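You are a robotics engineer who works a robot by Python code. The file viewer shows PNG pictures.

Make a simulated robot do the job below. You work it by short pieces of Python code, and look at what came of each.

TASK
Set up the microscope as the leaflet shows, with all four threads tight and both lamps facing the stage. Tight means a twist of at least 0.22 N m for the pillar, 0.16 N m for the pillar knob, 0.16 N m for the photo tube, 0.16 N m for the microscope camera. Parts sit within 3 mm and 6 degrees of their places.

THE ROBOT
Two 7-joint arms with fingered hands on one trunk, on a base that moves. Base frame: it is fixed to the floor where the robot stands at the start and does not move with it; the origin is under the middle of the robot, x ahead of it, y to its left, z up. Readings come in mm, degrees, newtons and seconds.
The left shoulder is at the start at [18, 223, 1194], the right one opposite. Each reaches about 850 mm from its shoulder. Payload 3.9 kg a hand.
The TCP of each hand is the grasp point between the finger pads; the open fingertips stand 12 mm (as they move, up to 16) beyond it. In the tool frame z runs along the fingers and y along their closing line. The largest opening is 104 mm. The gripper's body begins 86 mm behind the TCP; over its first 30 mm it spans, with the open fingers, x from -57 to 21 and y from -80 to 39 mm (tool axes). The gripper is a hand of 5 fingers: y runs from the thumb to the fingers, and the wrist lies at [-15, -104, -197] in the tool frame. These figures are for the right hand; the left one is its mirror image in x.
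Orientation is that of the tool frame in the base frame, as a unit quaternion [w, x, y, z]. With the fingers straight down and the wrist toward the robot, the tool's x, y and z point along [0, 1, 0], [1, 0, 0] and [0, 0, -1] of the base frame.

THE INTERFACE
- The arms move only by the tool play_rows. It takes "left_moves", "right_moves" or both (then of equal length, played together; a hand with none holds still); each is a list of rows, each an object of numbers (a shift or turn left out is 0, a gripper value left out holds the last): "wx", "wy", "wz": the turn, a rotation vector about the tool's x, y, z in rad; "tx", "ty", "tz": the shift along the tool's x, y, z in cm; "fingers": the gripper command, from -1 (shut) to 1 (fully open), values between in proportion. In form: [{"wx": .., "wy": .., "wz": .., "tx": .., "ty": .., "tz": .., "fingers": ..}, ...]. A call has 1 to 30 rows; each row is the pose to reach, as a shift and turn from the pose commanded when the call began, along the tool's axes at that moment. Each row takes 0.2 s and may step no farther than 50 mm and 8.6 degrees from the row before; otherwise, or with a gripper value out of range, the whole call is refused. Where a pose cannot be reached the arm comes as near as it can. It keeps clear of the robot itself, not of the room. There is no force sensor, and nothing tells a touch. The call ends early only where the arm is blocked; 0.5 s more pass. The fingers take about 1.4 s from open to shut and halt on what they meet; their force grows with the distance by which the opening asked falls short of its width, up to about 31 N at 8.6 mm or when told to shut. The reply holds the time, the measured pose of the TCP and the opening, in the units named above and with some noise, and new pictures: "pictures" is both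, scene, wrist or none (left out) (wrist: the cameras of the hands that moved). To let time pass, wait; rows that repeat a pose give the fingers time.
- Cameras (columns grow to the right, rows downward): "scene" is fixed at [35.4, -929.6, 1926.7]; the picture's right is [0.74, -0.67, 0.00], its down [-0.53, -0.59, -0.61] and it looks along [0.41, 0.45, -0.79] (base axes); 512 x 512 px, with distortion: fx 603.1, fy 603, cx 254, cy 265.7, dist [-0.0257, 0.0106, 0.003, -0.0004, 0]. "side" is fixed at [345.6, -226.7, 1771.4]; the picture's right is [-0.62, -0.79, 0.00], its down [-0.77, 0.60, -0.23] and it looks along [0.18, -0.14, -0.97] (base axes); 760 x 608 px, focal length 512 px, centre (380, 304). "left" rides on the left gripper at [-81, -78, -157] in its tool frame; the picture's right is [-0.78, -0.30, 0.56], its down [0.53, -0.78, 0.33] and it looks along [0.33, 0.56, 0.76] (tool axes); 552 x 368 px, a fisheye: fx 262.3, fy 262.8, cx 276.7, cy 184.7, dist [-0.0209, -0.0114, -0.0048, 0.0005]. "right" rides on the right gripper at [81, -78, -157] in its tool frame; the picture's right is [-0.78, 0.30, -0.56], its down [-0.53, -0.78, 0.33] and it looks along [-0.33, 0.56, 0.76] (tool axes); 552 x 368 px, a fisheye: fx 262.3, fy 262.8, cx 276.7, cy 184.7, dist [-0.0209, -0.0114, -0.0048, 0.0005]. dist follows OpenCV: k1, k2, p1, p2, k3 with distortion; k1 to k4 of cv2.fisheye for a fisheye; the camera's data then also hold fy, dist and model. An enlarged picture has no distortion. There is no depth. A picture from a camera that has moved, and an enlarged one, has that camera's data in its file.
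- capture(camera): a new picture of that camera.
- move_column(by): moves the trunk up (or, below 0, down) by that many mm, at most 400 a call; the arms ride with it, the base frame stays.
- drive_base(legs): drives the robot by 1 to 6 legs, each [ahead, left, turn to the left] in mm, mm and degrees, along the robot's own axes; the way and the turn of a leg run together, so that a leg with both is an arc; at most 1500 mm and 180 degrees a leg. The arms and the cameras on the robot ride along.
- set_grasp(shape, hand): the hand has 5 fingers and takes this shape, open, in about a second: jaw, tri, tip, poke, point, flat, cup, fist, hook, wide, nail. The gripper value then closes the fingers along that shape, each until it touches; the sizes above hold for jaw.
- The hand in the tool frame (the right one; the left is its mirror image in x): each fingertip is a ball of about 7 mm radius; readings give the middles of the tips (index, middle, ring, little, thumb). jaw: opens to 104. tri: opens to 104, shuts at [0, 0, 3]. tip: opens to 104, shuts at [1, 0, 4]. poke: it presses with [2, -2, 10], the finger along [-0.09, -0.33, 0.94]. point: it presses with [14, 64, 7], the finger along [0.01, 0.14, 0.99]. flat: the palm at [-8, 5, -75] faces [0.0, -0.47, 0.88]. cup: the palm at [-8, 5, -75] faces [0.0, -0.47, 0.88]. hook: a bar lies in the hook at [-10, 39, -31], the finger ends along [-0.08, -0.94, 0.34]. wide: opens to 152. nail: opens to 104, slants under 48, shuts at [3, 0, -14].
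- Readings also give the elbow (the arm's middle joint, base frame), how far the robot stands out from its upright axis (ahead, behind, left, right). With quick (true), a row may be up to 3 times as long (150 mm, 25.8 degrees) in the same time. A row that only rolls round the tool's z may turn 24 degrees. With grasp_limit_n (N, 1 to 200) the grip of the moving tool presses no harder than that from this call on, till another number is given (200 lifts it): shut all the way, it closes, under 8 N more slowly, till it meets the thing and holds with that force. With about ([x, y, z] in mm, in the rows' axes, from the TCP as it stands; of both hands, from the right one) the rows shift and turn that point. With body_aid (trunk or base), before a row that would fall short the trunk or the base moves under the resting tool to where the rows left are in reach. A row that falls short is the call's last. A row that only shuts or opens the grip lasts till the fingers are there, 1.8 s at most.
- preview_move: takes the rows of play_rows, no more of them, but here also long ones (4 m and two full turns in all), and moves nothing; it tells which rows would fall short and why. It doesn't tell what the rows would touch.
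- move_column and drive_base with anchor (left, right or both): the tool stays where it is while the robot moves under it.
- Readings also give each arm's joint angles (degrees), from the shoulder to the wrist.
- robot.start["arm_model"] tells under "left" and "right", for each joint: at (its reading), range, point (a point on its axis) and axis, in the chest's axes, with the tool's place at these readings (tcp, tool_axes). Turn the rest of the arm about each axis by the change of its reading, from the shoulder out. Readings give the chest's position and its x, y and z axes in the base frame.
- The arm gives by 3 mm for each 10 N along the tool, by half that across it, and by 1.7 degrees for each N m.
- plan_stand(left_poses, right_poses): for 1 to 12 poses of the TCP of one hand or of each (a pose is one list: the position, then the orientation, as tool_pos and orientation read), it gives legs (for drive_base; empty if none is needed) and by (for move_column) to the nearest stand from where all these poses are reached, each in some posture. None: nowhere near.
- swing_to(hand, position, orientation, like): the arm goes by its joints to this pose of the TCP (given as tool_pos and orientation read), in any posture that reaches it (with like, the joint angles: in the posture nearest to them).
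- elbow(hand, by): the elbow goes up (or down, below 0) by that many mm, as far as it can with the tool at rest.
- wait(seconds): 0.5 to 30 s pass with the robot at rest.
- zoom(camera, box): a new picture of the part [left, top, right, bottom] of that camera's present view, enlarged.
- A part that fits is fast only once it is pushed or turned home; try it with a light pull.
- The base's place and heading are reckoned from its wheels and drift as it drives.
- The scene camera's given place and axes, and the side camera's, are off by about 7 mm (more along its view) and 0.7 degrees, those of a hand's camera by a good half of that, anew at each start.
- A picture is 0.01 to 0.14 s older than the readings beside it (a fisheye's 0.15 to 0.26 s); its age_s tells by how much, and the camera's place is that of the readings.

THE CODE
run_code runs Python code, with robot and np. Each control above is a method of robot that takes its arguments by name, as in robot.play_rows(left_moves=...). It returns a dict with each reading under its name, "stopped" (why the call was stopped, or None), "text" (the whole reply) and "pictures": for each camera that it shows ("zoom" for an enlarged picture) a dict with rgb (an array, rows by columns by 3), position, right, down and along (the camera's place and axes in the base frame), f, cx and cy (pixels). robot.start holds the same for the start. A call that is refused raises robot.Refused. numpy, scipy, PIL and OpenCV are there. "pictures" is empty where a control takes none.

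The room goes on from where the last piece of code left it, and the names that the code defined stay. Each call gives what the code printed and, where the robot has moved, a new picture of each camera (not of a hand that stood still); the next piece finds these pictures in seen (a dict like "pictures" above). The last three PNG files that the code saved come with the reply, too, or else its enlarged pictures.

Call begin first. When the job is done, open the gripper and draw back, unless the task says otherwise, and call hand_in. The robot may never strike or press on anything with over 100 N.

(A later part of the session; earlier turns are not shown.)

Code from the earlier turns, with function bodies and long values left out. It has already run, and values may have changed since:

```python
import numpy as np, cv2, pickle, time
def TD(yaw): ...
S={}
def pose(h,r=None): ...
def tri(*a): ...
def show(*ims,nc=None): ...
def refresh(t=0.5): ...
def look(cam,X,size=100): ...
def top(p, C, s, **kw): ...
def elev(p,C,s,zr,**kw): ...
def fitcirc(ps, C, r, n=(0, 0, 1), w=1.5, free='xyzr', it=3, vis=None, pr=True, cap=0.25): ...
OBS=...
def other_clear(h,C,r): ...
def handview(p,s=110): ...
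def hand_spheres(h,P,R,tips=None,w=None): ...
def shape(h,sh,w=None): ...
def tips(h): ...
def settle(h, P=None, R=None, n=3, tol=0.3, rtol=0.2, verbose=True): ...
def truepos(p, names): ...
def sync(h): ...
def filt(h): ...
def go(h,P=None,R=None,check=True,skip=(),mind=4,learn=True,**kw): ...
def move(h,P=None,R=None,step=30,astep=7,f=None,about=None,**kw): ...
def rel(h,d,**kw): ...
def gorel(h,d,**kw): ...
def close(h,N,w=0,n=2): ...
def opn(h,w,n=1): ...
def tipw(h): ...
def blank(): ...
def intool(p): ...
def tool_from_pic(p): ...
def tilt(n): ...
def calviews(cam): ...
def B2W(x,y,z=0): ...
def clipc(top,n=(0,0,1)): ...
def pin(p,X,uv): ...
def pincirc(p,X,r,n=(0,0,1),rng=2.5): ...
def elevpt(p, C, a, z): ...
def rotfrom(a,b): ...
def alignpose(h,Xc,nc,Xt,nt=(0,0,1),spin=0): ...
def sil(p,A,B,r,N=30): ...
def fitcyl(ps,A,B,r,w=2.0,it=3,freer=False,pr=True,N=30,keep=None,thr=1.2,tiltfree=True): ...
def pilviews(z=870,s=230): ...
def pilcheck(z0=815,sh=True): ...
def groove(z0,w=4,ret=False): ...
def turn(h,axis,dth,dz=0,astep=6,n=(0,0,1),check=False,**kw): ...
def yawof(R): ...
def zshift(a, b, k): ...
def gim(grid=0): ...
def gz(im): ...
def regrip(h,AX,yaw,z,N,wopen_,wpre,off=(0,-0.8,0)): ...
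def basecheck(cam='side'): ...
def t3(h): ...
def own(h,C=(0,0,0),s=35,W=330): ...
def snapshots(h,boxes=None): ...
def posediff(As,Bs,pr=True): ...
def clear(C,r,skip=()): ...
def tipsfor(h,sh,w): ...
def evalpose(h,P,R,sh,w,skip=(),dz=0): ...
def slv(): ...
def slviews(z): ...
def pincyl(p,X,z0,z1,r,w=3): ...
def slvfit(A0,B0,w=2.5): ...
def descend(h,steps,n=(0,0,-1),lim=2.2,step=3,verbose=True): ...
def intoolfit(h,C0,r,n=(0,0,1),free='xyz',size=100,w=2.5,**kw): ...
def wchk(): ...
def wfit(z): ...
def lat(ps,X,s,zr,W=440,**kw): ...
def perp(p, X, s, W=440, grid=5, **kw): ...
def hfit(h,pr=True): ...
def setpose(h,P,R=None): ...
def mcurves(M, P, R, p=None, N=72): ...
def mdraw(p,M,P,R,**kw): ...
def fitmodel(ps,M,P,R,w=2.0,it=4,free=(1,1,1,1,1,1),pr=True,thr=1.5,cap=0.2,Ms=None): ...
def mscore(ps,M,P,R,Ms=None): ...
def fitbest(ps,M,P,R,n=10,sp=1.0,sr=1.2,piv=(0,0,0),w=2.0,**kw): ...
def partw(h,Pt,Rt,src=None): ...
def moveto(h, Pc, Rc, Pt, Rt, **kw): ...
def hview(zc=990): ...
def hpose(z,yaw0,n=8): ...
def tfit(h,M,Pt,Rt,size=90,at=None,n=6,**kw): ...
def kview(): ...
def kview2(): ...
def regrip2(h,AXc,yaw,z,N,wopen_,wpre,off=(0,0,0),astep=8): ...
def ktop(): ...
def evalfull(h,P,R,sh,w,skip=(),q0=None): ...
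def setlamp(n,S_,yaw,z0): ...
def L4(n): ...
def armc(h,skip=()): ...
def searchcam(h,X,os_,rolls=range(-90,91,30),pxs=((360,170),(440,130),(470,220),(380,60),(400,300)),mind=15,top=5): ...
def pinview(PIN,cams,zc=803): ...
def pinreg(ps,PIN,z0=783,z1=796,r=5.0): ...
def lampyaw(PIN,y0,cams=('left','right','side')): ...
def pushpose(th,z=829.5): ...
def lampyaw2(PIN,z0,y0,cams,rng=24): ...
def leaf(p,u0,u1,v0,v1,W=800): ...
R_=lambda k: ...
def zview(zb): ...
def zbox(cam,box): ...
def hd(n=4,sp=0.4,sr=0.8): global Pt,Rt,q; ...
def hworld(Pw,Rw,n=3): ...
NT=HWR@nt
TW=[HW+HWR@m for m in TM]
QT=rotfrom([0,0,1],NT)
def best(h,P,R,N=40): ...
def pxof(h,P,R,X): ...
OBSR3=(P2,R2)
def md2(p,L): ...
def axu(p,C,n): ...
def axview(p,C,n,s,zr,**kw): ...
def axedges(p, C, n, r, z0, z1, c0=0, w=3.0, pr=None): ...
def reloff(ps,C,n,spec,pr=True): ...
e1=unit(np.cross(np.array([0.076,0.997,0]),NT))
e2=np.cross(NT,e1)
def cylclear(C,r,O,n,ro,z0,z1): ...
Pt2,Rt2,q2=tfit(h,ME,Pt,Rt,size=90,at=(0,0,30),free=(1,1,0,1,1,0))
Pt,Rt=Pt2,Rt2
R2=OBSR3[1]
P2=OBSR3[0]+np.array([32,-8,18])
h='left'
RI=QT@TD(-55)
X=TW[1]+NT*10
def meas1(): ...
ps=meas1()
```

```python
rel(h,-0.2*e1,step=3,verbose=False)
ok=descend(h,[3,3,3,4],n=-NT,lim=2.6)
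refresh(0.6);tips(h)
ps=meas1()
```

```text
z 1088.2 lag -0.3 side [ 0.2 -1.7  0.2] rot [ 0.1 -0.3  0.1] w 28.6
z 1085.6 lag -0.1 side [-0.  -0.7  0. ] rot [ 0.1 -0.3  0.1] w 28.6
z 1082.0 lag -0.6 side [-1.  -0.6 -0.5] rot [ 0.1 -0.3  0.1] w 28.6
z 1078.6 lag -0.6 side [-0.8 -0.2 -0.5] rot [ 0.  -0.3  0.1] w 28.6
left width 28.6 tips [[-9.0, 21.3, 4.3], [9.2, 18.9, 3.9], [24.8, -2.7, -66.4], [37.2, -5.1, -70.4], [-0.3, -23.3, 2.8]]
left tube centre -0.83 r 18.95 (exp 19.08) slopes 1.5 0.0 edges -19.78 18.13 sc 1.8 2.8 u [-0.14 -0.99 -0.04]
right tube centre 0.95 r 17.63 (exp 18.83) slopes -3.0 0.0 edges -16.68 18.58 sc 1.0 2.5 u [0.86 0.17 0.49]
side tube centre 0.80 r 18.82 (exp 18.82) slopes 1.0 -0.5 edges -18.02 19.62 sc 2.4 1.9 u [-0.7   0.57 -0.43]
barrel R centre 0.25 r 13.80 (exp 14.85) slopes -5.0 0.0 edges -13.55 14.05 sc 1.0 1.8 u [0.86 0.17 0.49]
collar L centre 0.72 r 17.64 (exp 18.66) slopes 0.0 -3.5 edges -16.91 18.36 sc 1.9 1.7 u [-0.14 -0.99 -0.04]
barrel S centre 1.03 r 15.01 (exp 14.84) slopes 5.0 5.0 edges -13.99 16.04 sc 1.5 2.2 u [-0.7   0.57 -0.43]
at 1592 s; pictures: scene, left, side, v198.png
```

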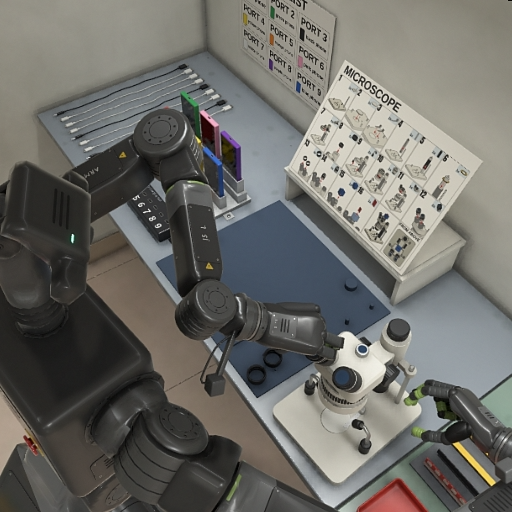

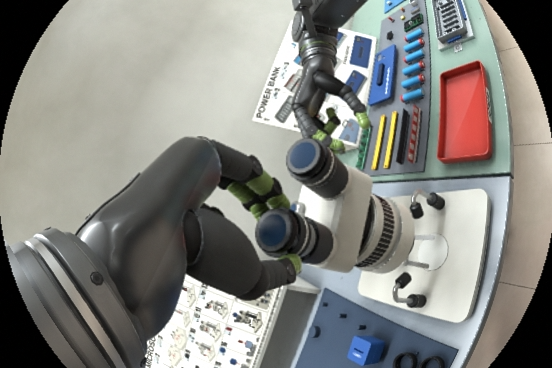

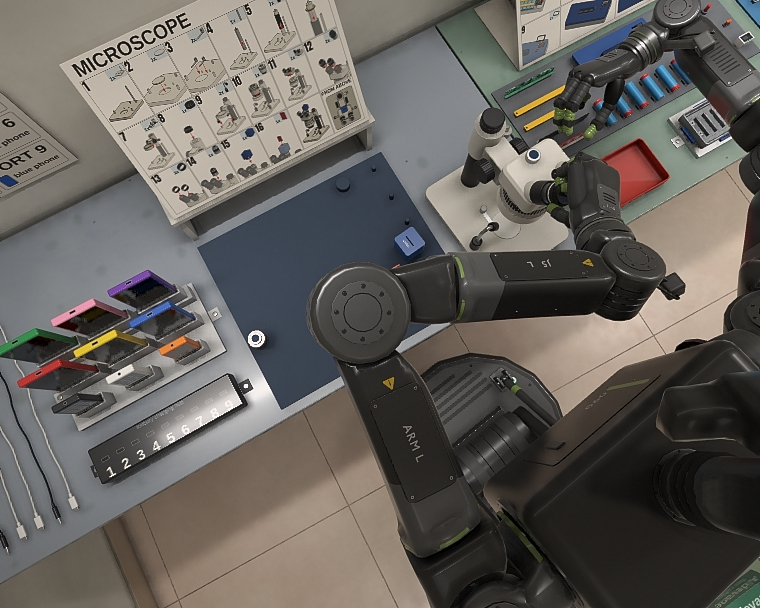

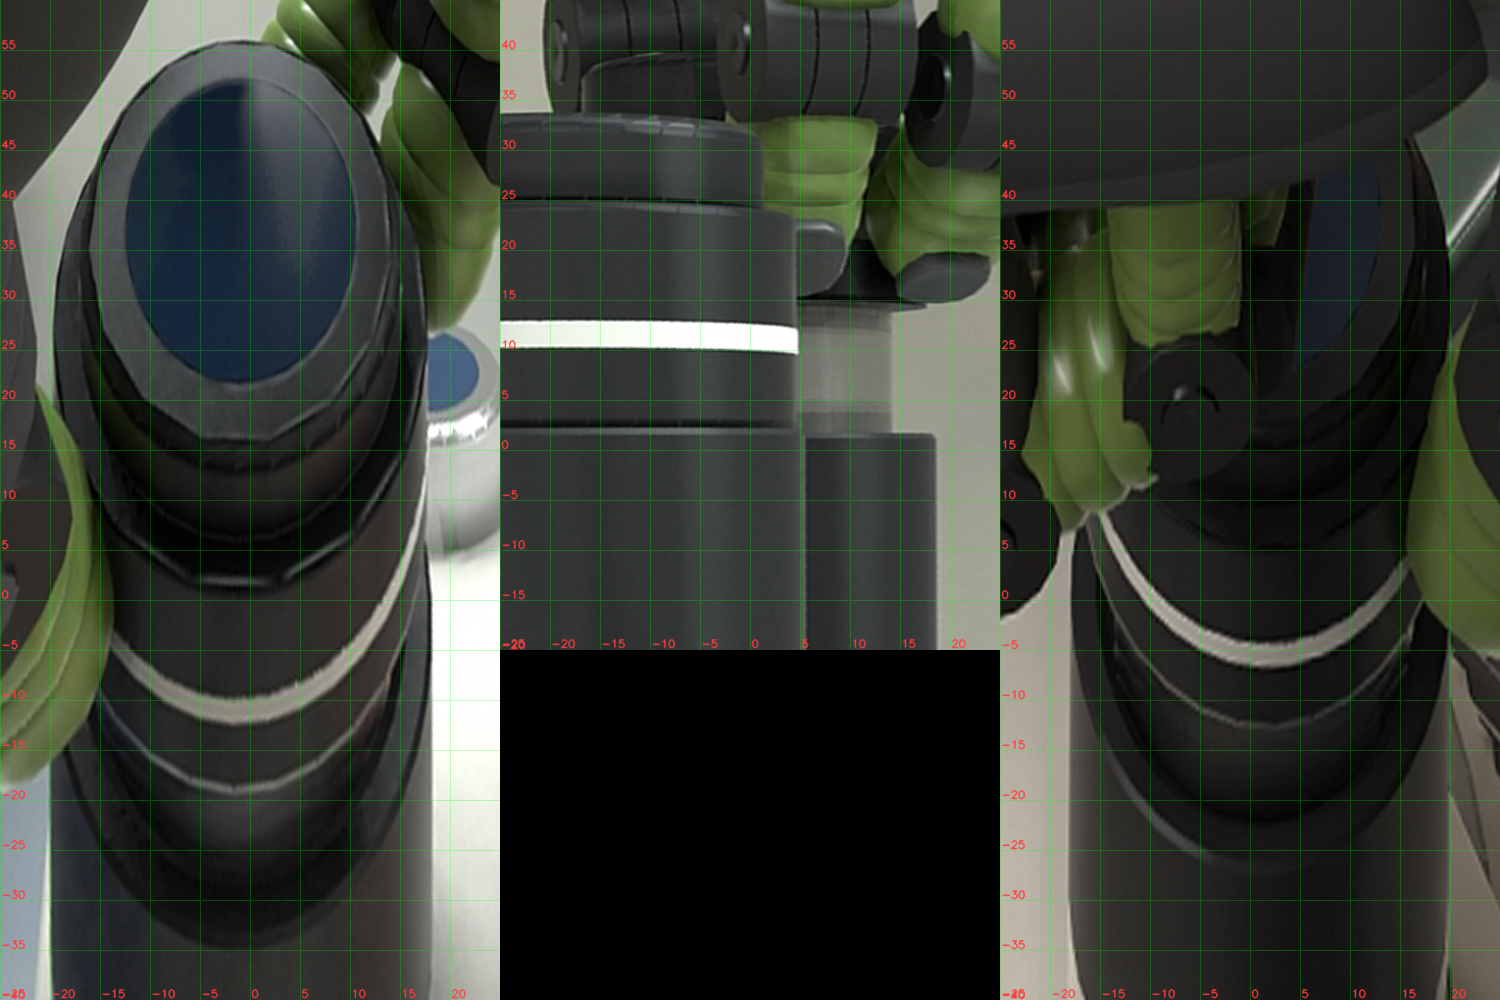

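```python
rel(h,0.25*e1,step=3,verbose=False)
ok=descend(h,[4,4,3,2.3],n=-NT,lim=2.4)
refresh(0.6);tips(h)
ps=meas1()
```

```text
z 1075.8 lag 0.2 side [-1.2 -0.7 -0.7] rot [ 0.1 -0.3  0.1] w 28.0
z 1071.5 lag -1.0 side [-0.7 -0.3 -0.4] rot [ 0.  -0.3  0.1] w 28.1
z 1068.1 lag -1.7 side [-1.2 -2.  -0.6] rot [ 0.1 -0.3  0.2] w 28.5
z 1067.3 lag -0.3 side [-1.1 -0.8 -0.6] rot [ 0.  -0.2 -0. ] w 28.5
left width 28.5 tips [[-7.8, 20.4, 3.4], [8.4, 18.9, 2.2], [24.8, -2.7, -66.4], [37.2, -5.1, -70.4], [0.9, -24.7, 3.6]]
left tube centre 1.70 r 17.78 (exp 19.08) slopes 5.0 -0.5 edges -16.08 19.48 sc 1.7 2.8 u [-0.13 -0.99 -0.04]
right tube centre 0.82 r 17.76 (exp 18.83) slopes 3.0 0.0 edges -16.93 18.58 sc 1.0 2.4 u [0.86 0.17 0.49]
side tube centre -1.08 r 17.04 (exp 18.82) slopes 0.5 -4.5 edges -18.12 15.97 sc 2.1 1.5 u [-0.7   0.57 -0.43]
barrel R centre -2.70 r 15.10 (exp 14.85) slopes -5.0 -5.0 edges -17.80 12.40 sc 1.0 2.0 u [0.86 0.17 0.49]
collar L centre 0.55 r 18.61 (exp 18.66) slopes 0.0 -5.0 edges -18.06 19.16 sc 1.1 1.4 u [-0.13 -0.99 -0.04]
barrel S centre 1.63 r 14.51 (exp 14.84) slopes 3.5 5.0 edges -12.89 16.14 sc 2.0 1.4 u [-0.7   0.57 -0.43]
at 1596 s; pictures: scene, left, side, v199.png
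```

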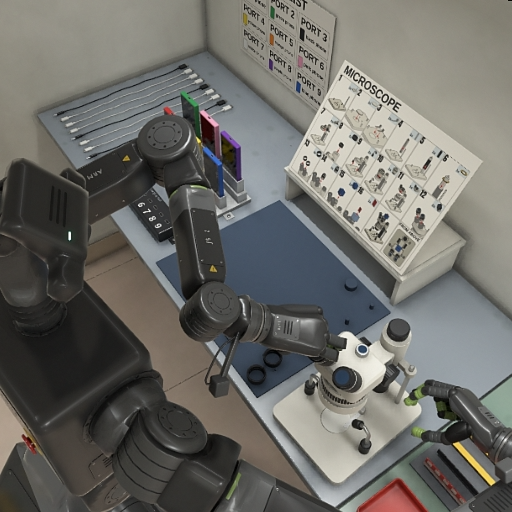

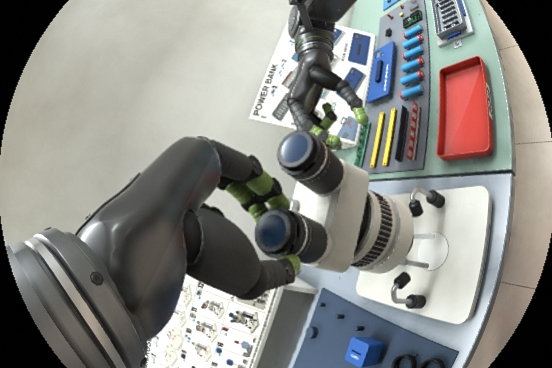

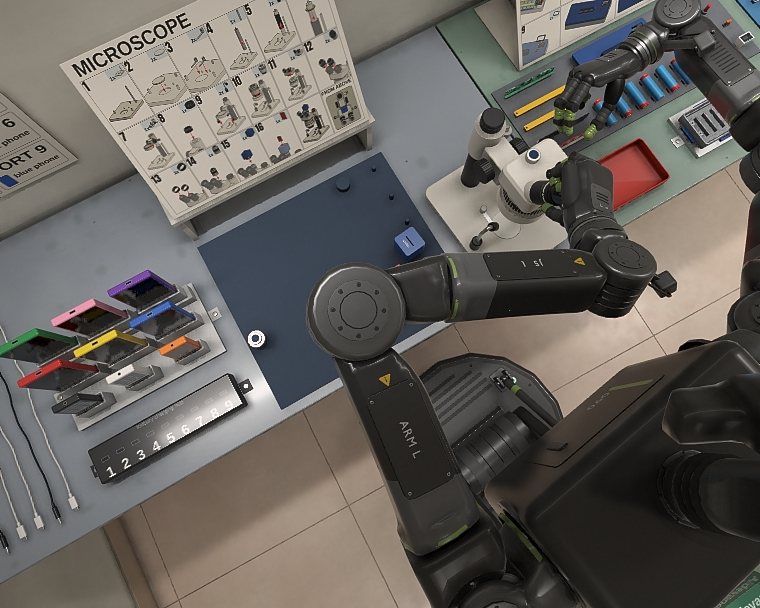

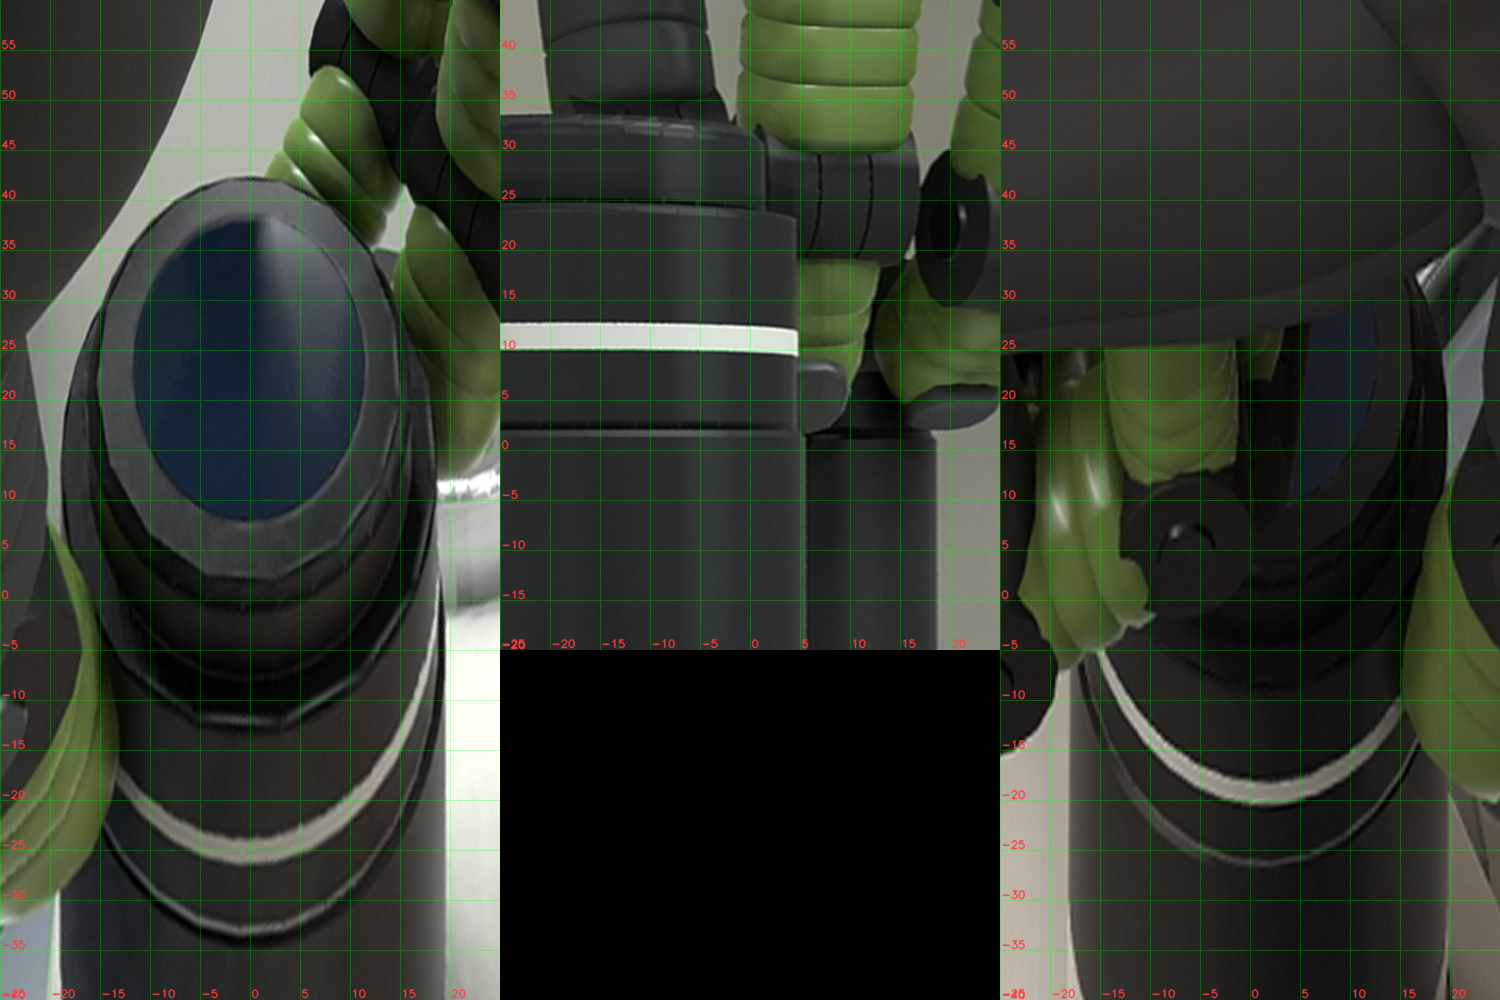

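```python
rel(h,-0.5*NT,step=3,verbose=False)
opn(h,44)
rel(h,NT*50,step=10)
OBS['ep1']=(*(TW[1]+NT*14)[:2],24,1040,1083)
refresh(0.6)
pA=look('right',TW[1]+NT*10,100)
go(h,TW[1]+NT*100+[20,70,0],QT@TD(-60),step=18)
go(h,(500,-450,1080),TD(-60),step=25)
go(h,(490,-455,900),TD(-60),step=25)
refresh(0.6)
CU=[np.array([507.9,-480.1,773.]),np.array([454.3,-486.3,773.])]
pc=[look('left',c,70) for c in CU];pcs=[look('scene',c,70) for c in CU]
show(axview(pA,TW[1],NT,25,(-20,45),grid=5,W=550),pc[0]['rgb'],pc[1]['rgb'],look('side',(CU[0]+CU[1])/2,120)['rgb'][:552,100:652],pcs[0]['rgb'],pcs[1]['rgb'],nc=3)
```

```text
left width 44.3 tips [[-9.3, 28.7, 5.2], [8.4, 28.9, 3.8], [24.1, -7.6, -55.9], [36.7, -7.9, -63.2], [-0.6, -31.8, 3.6]]
left P [ 429.3 -632.8 1110.7] err [-0.5  -0.22 -0.34] rot [ 0.01 -0.18 -0.04] w 44.0 q [109 -10 -88 115  45 -84  69]
left P [ 427.  -564.9 1139.8] err [-2.14 -1.78 -0.7 ] rot [-0.22 -0.24  0.09] w 44.0 q [115   3 -85 127  53 -79  65]
left P [ 498.1 -449.2 1077.6] err [-1.9  0.8 -2.4] rot [-0.09  0.33 -0.09] w 44.0 q [101  30 -85 117  84 -62  32]
left P [ 491.3 -454.9  899.7] err [ 1.3  0.1 -0.3] rot [ 0.14 -0.08 -0.09] w 44.0 q [ 82  28 -98 118  54 -52  40]
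at 1606 s; pictures: scene, left, side, v200.png
```

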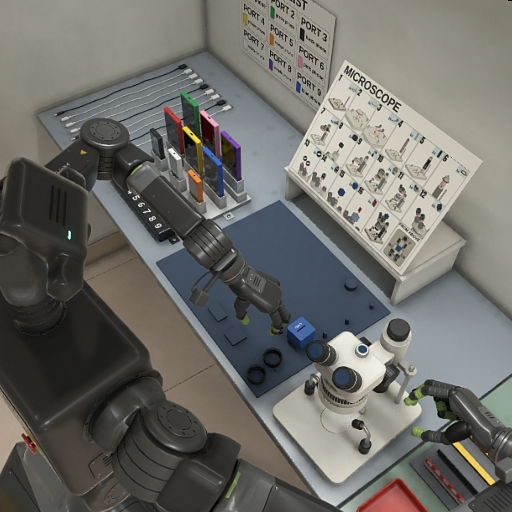

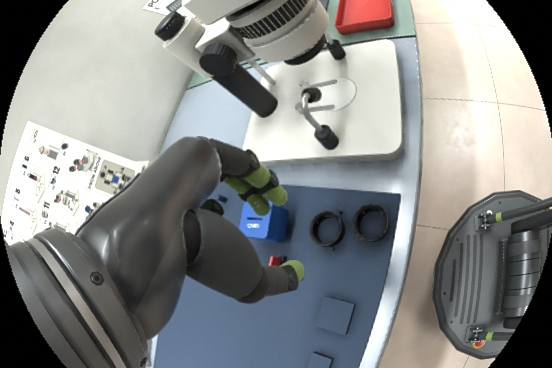

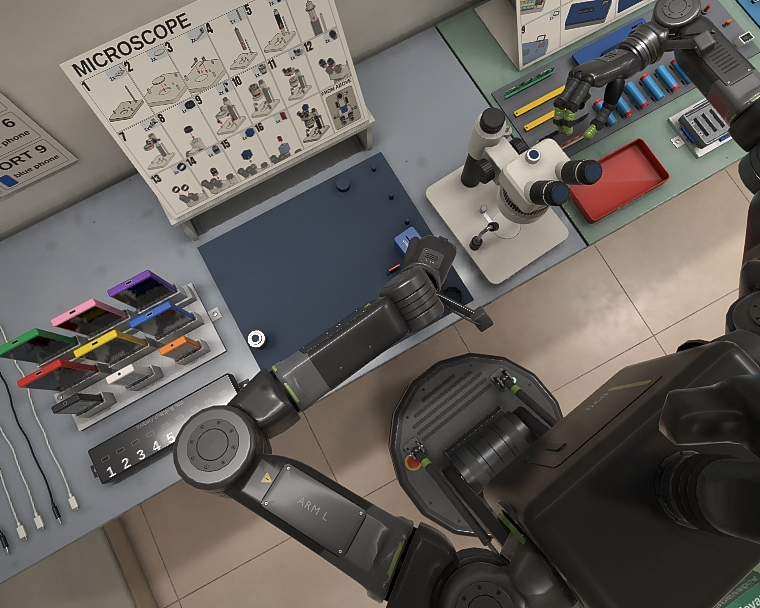

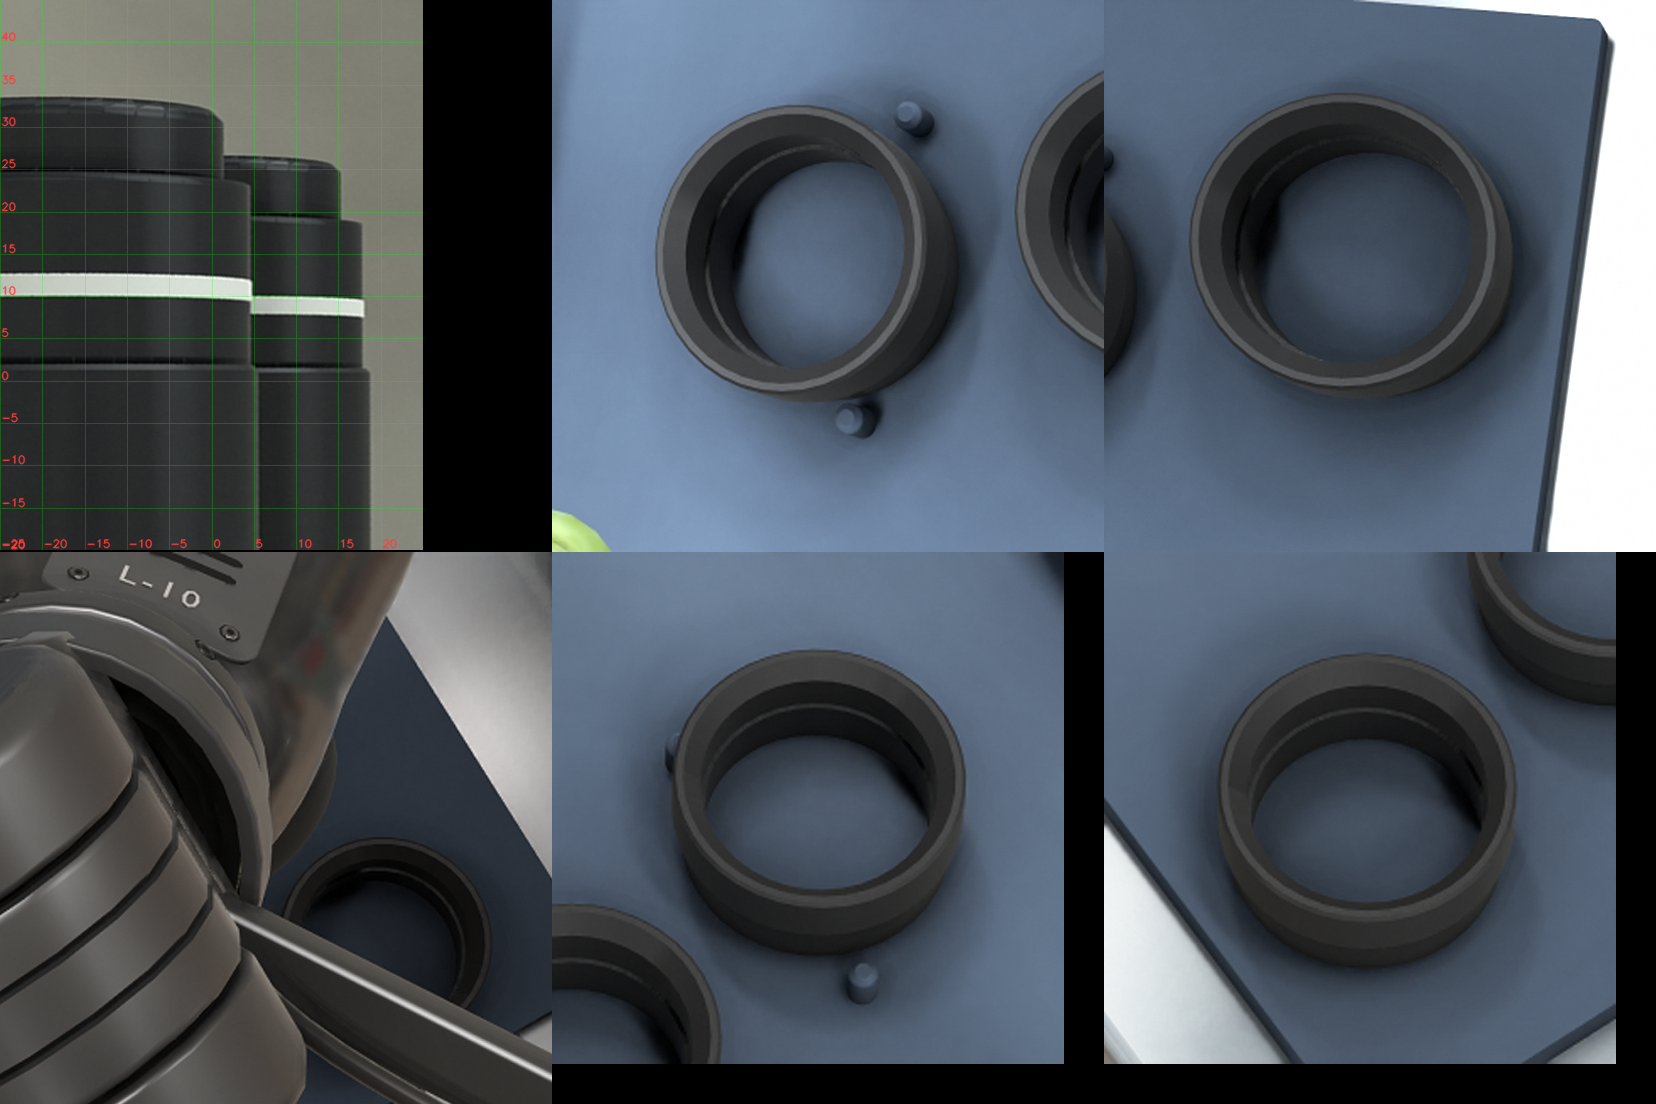

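```python
res=[]
for i in (0,1):
    C,r,_=fitcirc([pc[i],pcs[i]],(CU[i][0],CU[i][1],782.4),19.5,w=1.0)
    res.append((C,r))
ims=[elev(pcs[0],res[0][0],28,(735,815),grid=5,W=800,gamma=0.7),elev(pcs[1],res[1][0],28,(735,815),grid=5,W=800,gamma=0.7),top(pc[0],res[0][0],34,grid=5,gamma=0.7,W=520)]
show(*ims,nc=3)
for uv,uv2 in [((908-552,113),(863-552,975-552)),((848-552,419),(678-552,745-552))]:
    print(tri((pc[0],uv),(pcs[0],uv2)) if True else '')
```

```text
circ [ 508.32 -480.12  782.69] r 20.01 n  med 0.12 N 178
circ [ 454.56 -486.52  782.34] r 20.03 n  med 0.12 N 174
(array([ 496.43, -503.22,  769.22]), [0.28592302283643684, 0.2859230228363925])
(array([ 502.66, -458.19,  769.24]), [0.42998910099264, 0.42998910099261023])
at 1606 s; pictures: v201.png
```

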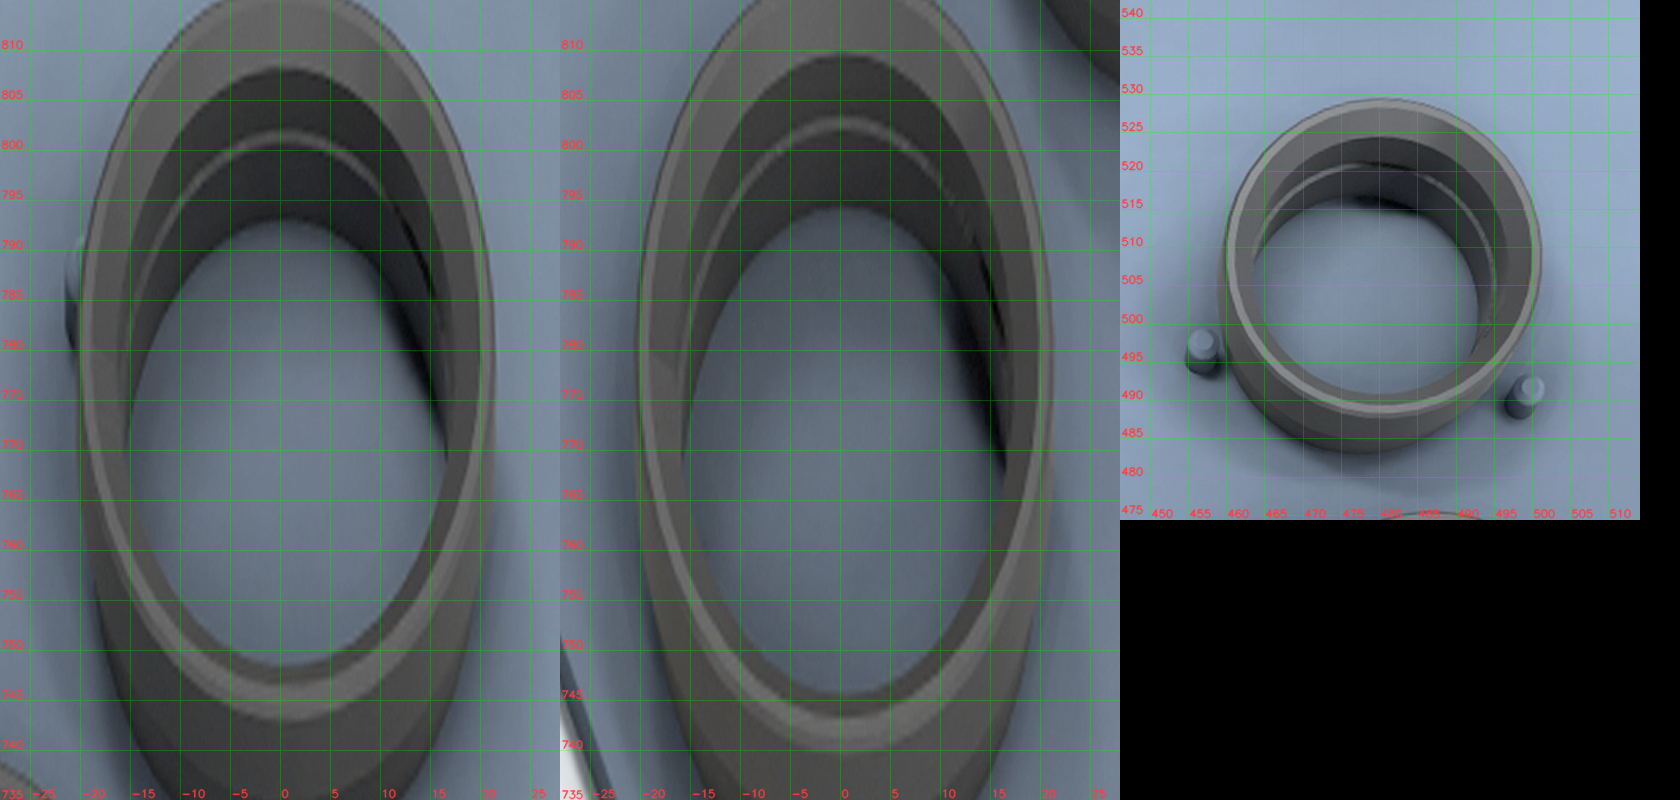

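```python
CU=[np.array([508.3,-480.1,764.3]),np.array([454.6,-486.5,764.3])]
MCU=[('c',(0,0,18.1),19.15,(0,0,1),'face'),('c',(0,0,18.1),20.1,(0,0,1),'face'),('c',(0,0,0),16.2,(0,0,1),'back'),('s',(0,0,9),(0,0,17),20.7)]
print(evalfull(h,CU[1]+[0,0,16.8],TD(-85),'tri',54,skip=('cup2',)))
opn(h,56)
go(h,CU[1]+[0,0,60],TD(-85),step=14)
pl=look('left',CU[1]+[0,0,10],70)
Pe,Re=fitbest([pl],MCU,CU[1],np.eye(3),free=(1,1,0,0,0,0))
go(h,Pe+[0,0,35],TD(-85),skip=('cup2',),step=8)
opn(h,52)
go(h,Pe+[0,0,16.8],TD(-85),skip=('cup2',),step=6,mind=2)
P,R=pose(h);Rt0=R.T
Pt,Rt,q=tfit(h,MCU,np.array([0,0,16.8]),Rt0,size=80,at=(0,0,10),free=(1,1,0,0,0,0))
psn=look('scene',Pe+[0,0,10],80)
show(mdraw(pl,MCU,Pe,Re),mdraw(q,MCU,Pt,Rt),psn['rgb'],nc=3)
```

```text
([(5.3, 'table'), (25.1, 'cup1')], 42, [67, 22, -101, 102, 62, -40, 2], (155.6, 'phones1'))
left width 53.9 tips [[-9.2, 36.0, 4.7], [8.0, 35.3, 3.9], [24.6, -7.3, -55.1], [35.9, -8.8, -61.4], [-0.3, -34.8, 3.4]]
left P [ 454.5 -485.8  824.3] err [-0.1  0.7  0. ] rot [ 0.12 -0.11  0.16] w 53.9 q [  78   21 -107  107   65  -36    9]
scores [515, 515, 514, 514, 513, 513]
model [ 454.66 -487.36  764.3 ] tilt [0. 0.] yaw 0.00 med 0.12 N 198 in 163
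left P [ 454.8 -487.7  798.5] err [ 0.14 -0.34 -0.8 ] rot [ 0.23 -0.1   0.27] w 53.9 q [  76   20 -109  105   63  -34    9]
left width 51.6 tips [[-8.5, 32.7, 4.4], [7.8, 32.7, 4.2], [24.6, -7.3, -55.1], [35.6, -7.8, -62.2], [0.1, -32.8, 2.5]]
left P [ 454.5 -487.7  780.6] err [-0.16 -0.34 -0.5 ] rot [ 0.23 -0.1   0.27] w 51.6 q [  74   20 -110  102   62  -33    8]
scores [476, 476, 475, 474, 469, 468]
model [ 0.02 -0.66 16.8 ] tilt [-0.13  0.22] yaw 5.27 med 0.13 N 185 in 140
at 1614 s; pictures: scene, left, side, v202.png
```

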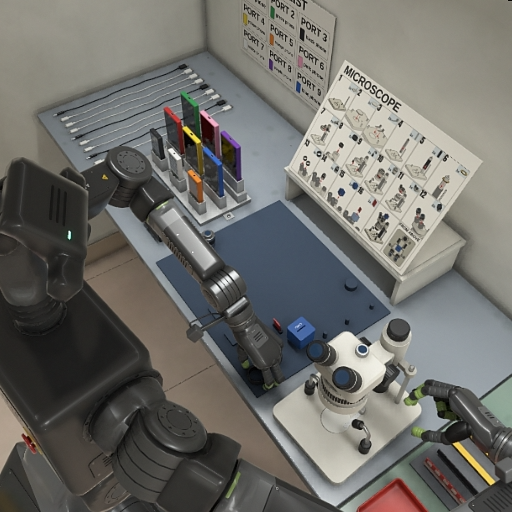

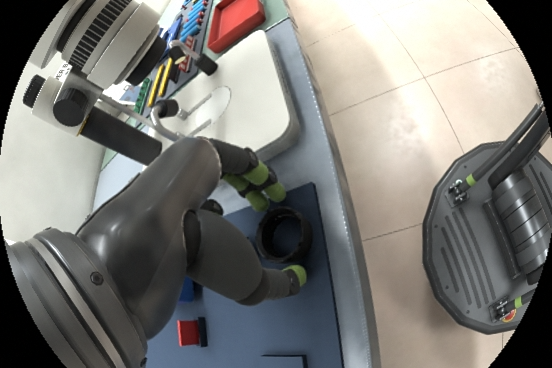

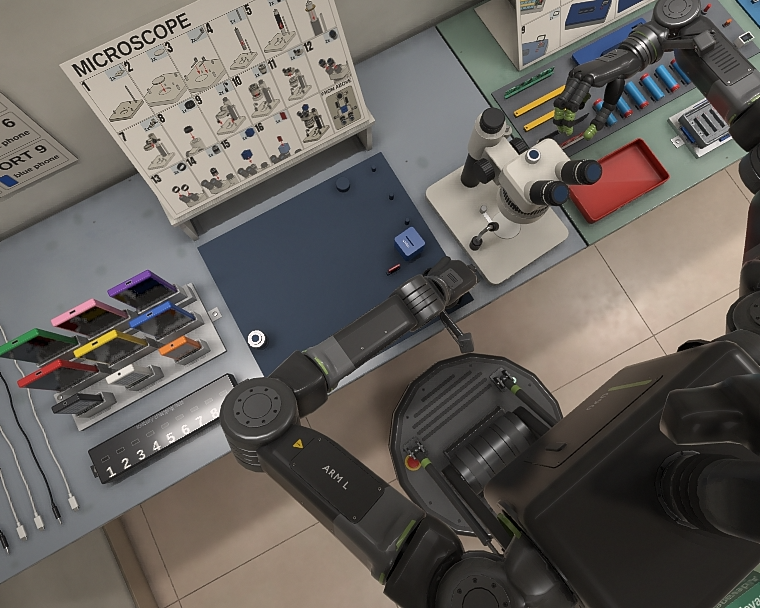

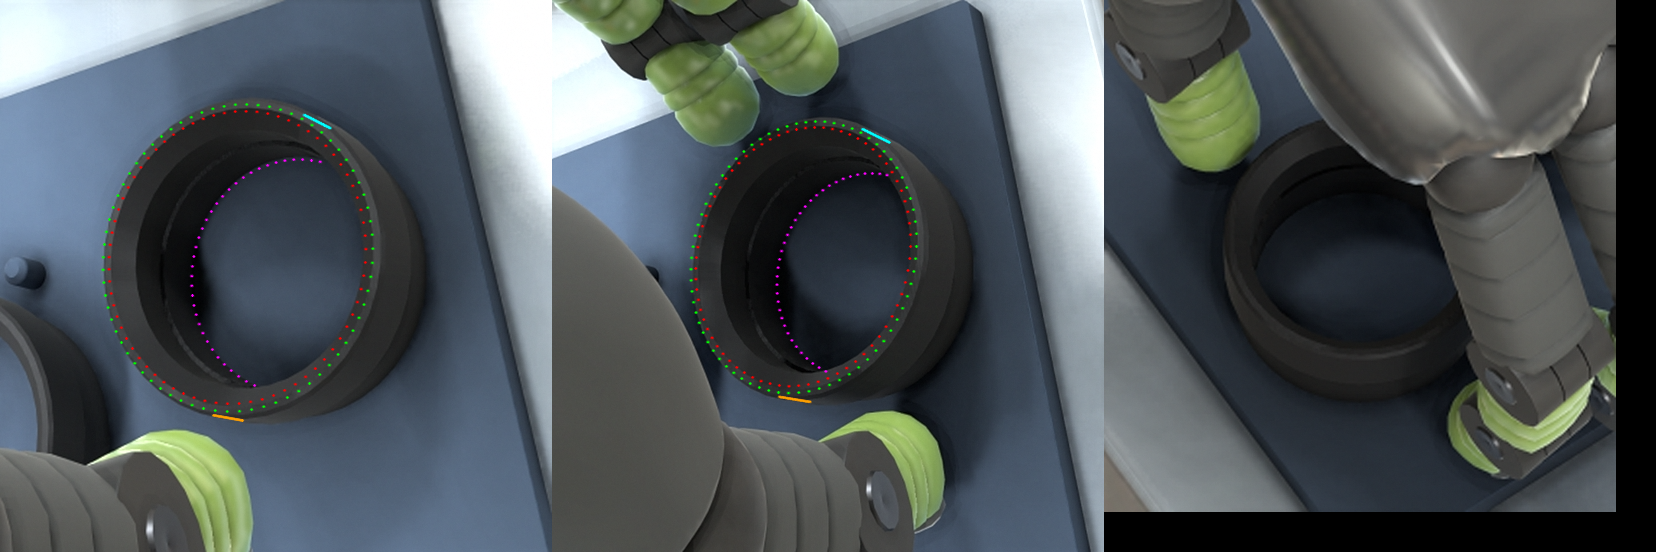

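```python
opn(h,46);close(h,12)
rel(h,(0,0,12),step=6);rel(h,(0,0,60),step=14);OBS.pop('cup2')
refresh(0.6);tips(h)
Pt2,Rt2,q2=tfit(h,MCU,Pt,Rt,size=80,at=(0,0,10),free=(1,1,0,1,1,0))
Pt,Rt=Pt2,Rt2
assert S['r']['left_gripper_width']>28
go('right',OBSR3[0]+[0,0,12],OBSR3[1],mind=15)
go(h,(470,-440,1000),TD(-85),step=20)
go(h,(470,-470,1160),TD(-85),step=20)
RI=QT@TD(-90)
go(h,TW[0]+NT*(17+24.5+70)+[10,70,10],RI,step=18)
go(h,TW[0]+NT*(24.5+14)-RI@np.array([Pt[0],Pt[1],16.8]),RI,step=10,skip=('ep0','ep1'))
refresh(0.8)
def measc(ti,zr=(0,70),cams=('left','right','side')):
    ps={c:look(c,TW[ti]+NT*30,100) for c in cams}
    for c,p in ps.items():print(c,axu(p,TW[ti],NT).round(2))
    show(*[axview(p,TW[ti],NT,27,zr if c=='right' else (-20,85),grid=5,W=(zr[1]-zr[0])*10 if c=='right' else 1050,gamma=0.75) for c,p in ps.items()],nc=3);return ps
ps=measc(0)
```

```text
left width 45.5 tips [[-9.2, 29.4, 4.2], [8.4, 31.3, 4.2], [24.8, -7.2, -55.5], [35.6, -7.8, -62.2], [0.1, -30.1, 3.6]]
left width 35.4 tips [[-8.9, 24.6, 3.8], [8.4, 24.8, 3.0], [24.8, -6.9, -63.3], [35.8, -6.5, -68.9], [-0.2, -25.4, 2.5]]
left P [ 453.9 -487.4  793.4] err [-0.76 -0.04  0.3 ] rot [0.23 0.01 0.27] w 35.4 q [  76   20 -109  104   62  -34    9]
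left P [ 454.1 -486.2  852.4] err [-0.56  1.16 -0.7 ] rot [-0.01  0.34 -0.19] w 35.4 q [  82   22 -106  110   69  -37    9]
left width 35.4 tips [[-8.9, 24.6, 3.8], [8.4, 24.8, 3.0], [25.0, -4.4, -65.0], [36.9, -4.6, -70.5], [-0.2, -25.4, 2.5]]
scores [580, 578, 578, 577, 543, 533]
model [ 0.32  1.17 16.8 ] tilt [-0.35  1.43] yaw 5.27 med 0.11 N 179 in 156
right P [ 498.7 -792.9  961. ] err [ 1.15  0.09 -0.63] rot [-0.13  0.15 -0.16] w 35.8 q [ 43  68 -48  66 149 -94 -58]
left P [ 469.3 -438.9 1000.7] err [-0.7  1.1  0.7] rot [-0.01  0.34 -0.19] w 35.4 q [ 98  33 -97 117  95 -47  -2]
left P [ 469.6 -470.2 1160. ] err [-0.4 -0.2  0. ] rot [-0.01  0.34 -0.19] w 35.3 q [112  26 -83 106 114 -63  -2]
left P [ 409.4 -624.  1160.8] err [0.72 0.53 0.53] rot [-0.34  0.13  0.14] w 35.3 q [128  -1 -89 111  78 -52  29]
left P [ 427.9 -696.4 1100.1] err [ 1.37 -1.04 -1.35] rot [ 0.02 -0.23  0.13] w 34.6 q [118 -14 -93  98  68 -53  29]
left [-0.6  -0.73 -0.32]
right [0.86 0.1  0.49]
side [-0.73  0.52 -0.44]
at 1630 s; pictures: scene, right, left, side, v203.png
```

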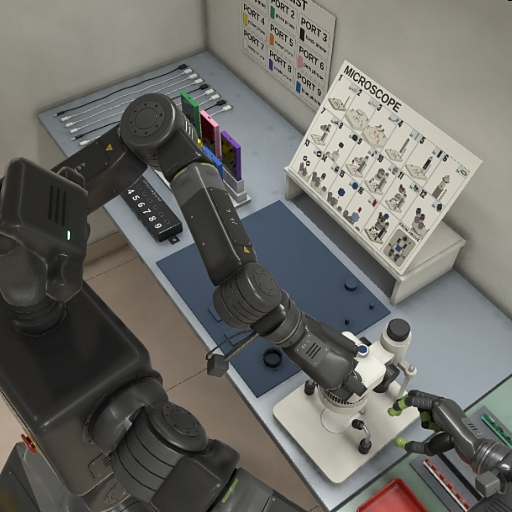

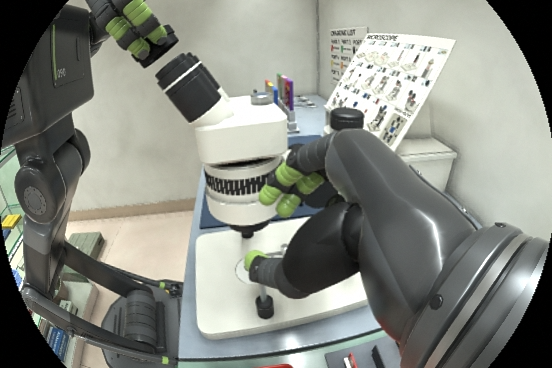

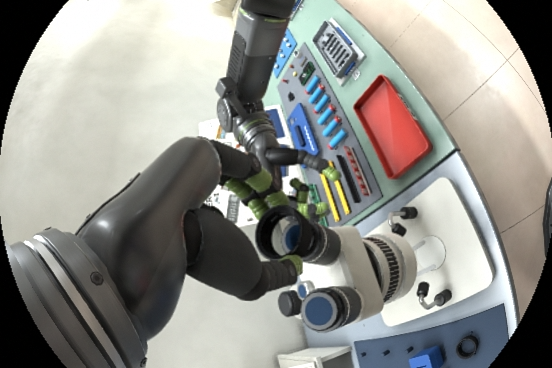

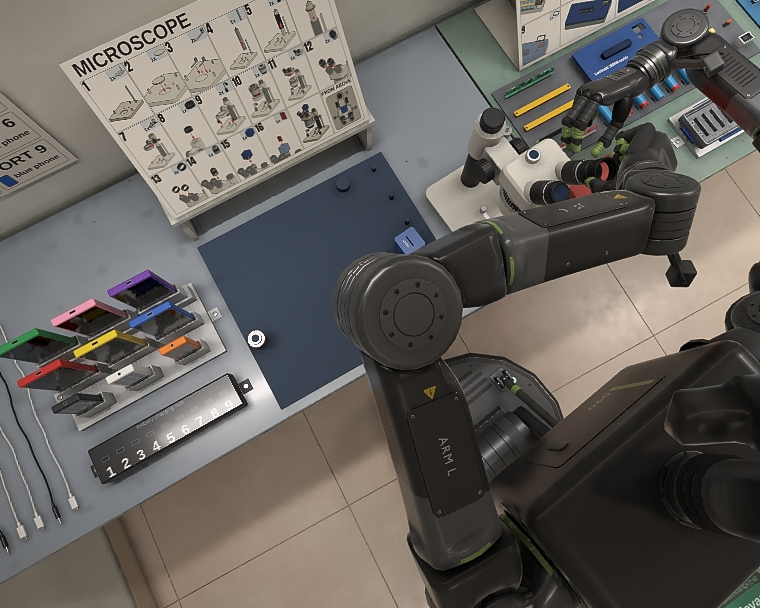

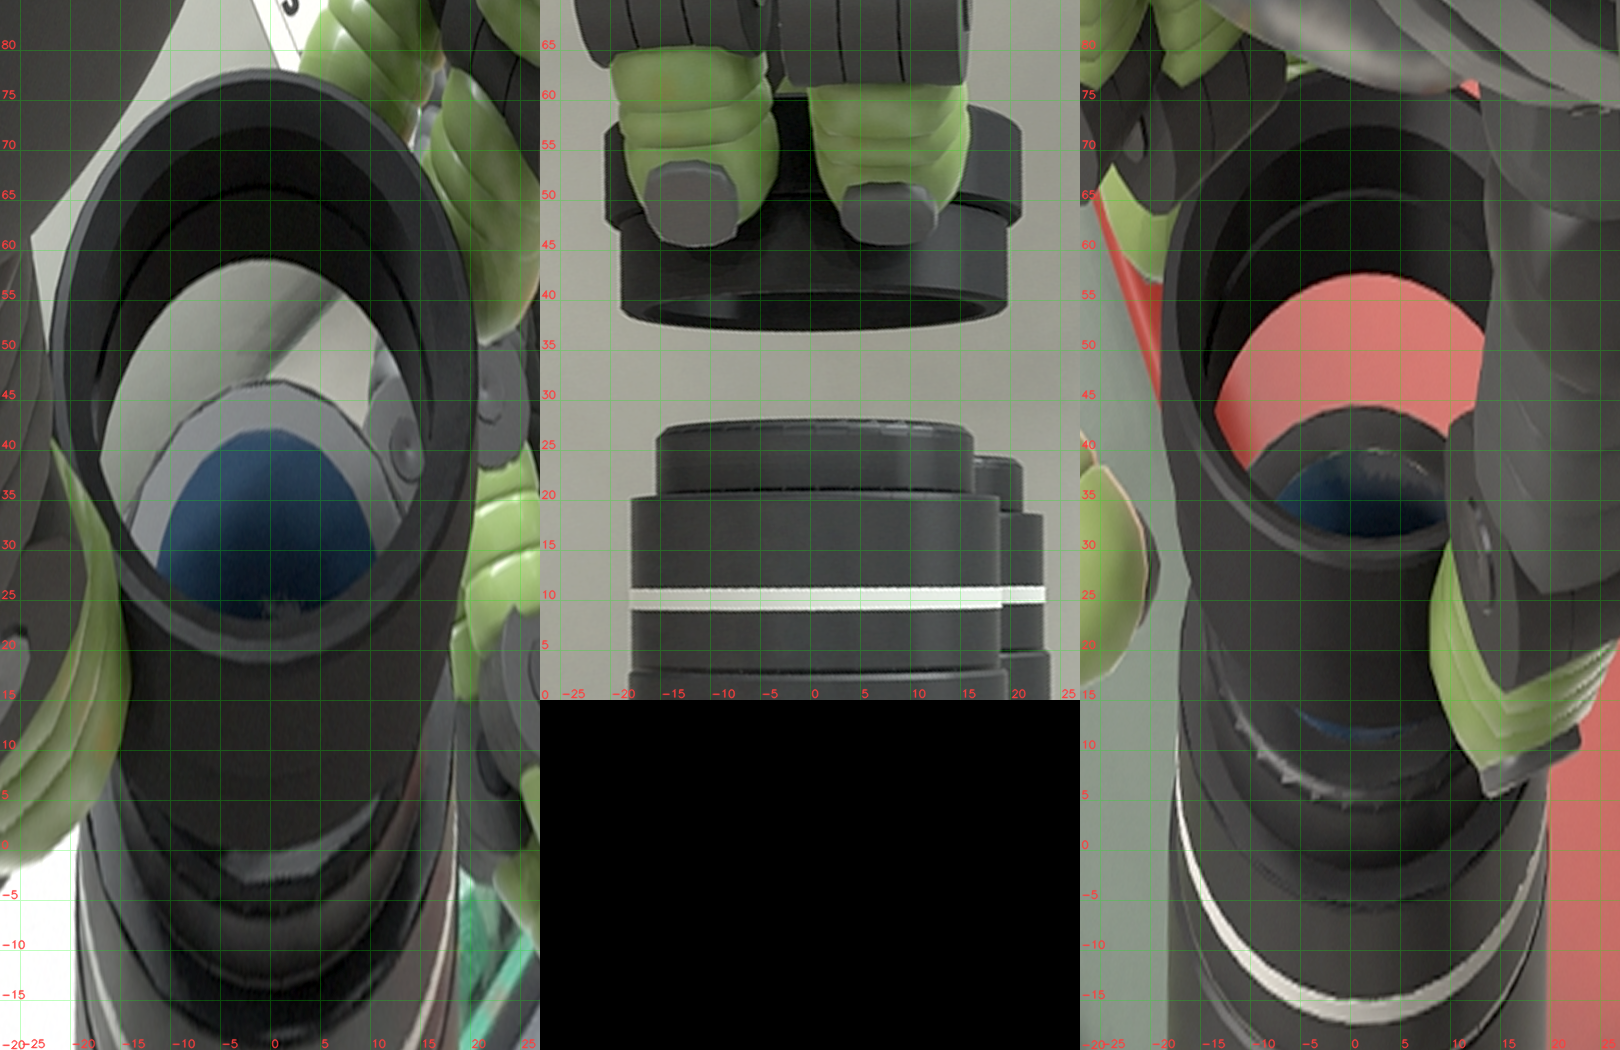

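```python
rel(h,0.2*e1-0.6*e2-9.5*NT,step=4)
refresh(0.8)
ps=measc(0)
for c,p in ps.items():axedges(p,TW[0],NT,18.45,4,14,pr=c+' collar',w=2)
axedges(ps['right'],TW[0],NT,19.35,31,36,pr='cup R',w=2);axedges(ps['left'],TW[0],NT,20.85,38,46,pr='cup L',w=2);axedges(ps['side'],TW[0],NT,20.85,38,46,pr='cup S',w=2,c0=1)
```

```text
left P [ 431.7 -696.9 1091.6] err [ 0.29 -0.59 -1.73] rot [ 0.02 -0.23  0.13] w 34.8 q [114 -14 -92  98  65 -56  28]
left [-0.59 -0.74 -0.31]
right [0.86 0.11 0.49]
side [-0.73  0.52 -0.44]
left collar centre 0.43 r 18.63 (exp 18.70) slopes 5.0 5.0 edges -18.20 19.05 sc 1.6 2.2 u [-0.59 -0.74 -0.31]
right collar centre 0.65 r 18.51 (exp 18.51) slopes -0.5 0.0 edges -17.86 19.16 sc 2.4 2.0 u [0.86 0.11 0.49]
side collar centre -0.30 r 16.76 (exp 18.46) slopes -2.0 -5.0 edges -17.06 16.46 sc 2.5 1.4 u [-0.73  0.52 -0.44]
cup R centre 0.23 r 19.44 (exp 19.42) slopes -0.5 -0.5 edges -19.22 19.67 sc 2.8 2.6 u [0.86 0.11 0.49]
cup L centre 0.90 r 21.22 (exp 21.22) slopes 4.0 -4.5 edges -20.32 22.12 sc 2.3 2.3 u [-0.59 -0.74 -0.31]
cup S centre 0.40 r 20.02 (exp 20.87) slopes 0.5 -5.0 edges -19.62 20.42 sc 2.4 1.1 u [-0.73  0.52 -0.44]
at 1632 s; pictures: scene, left, side, v204.png
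```

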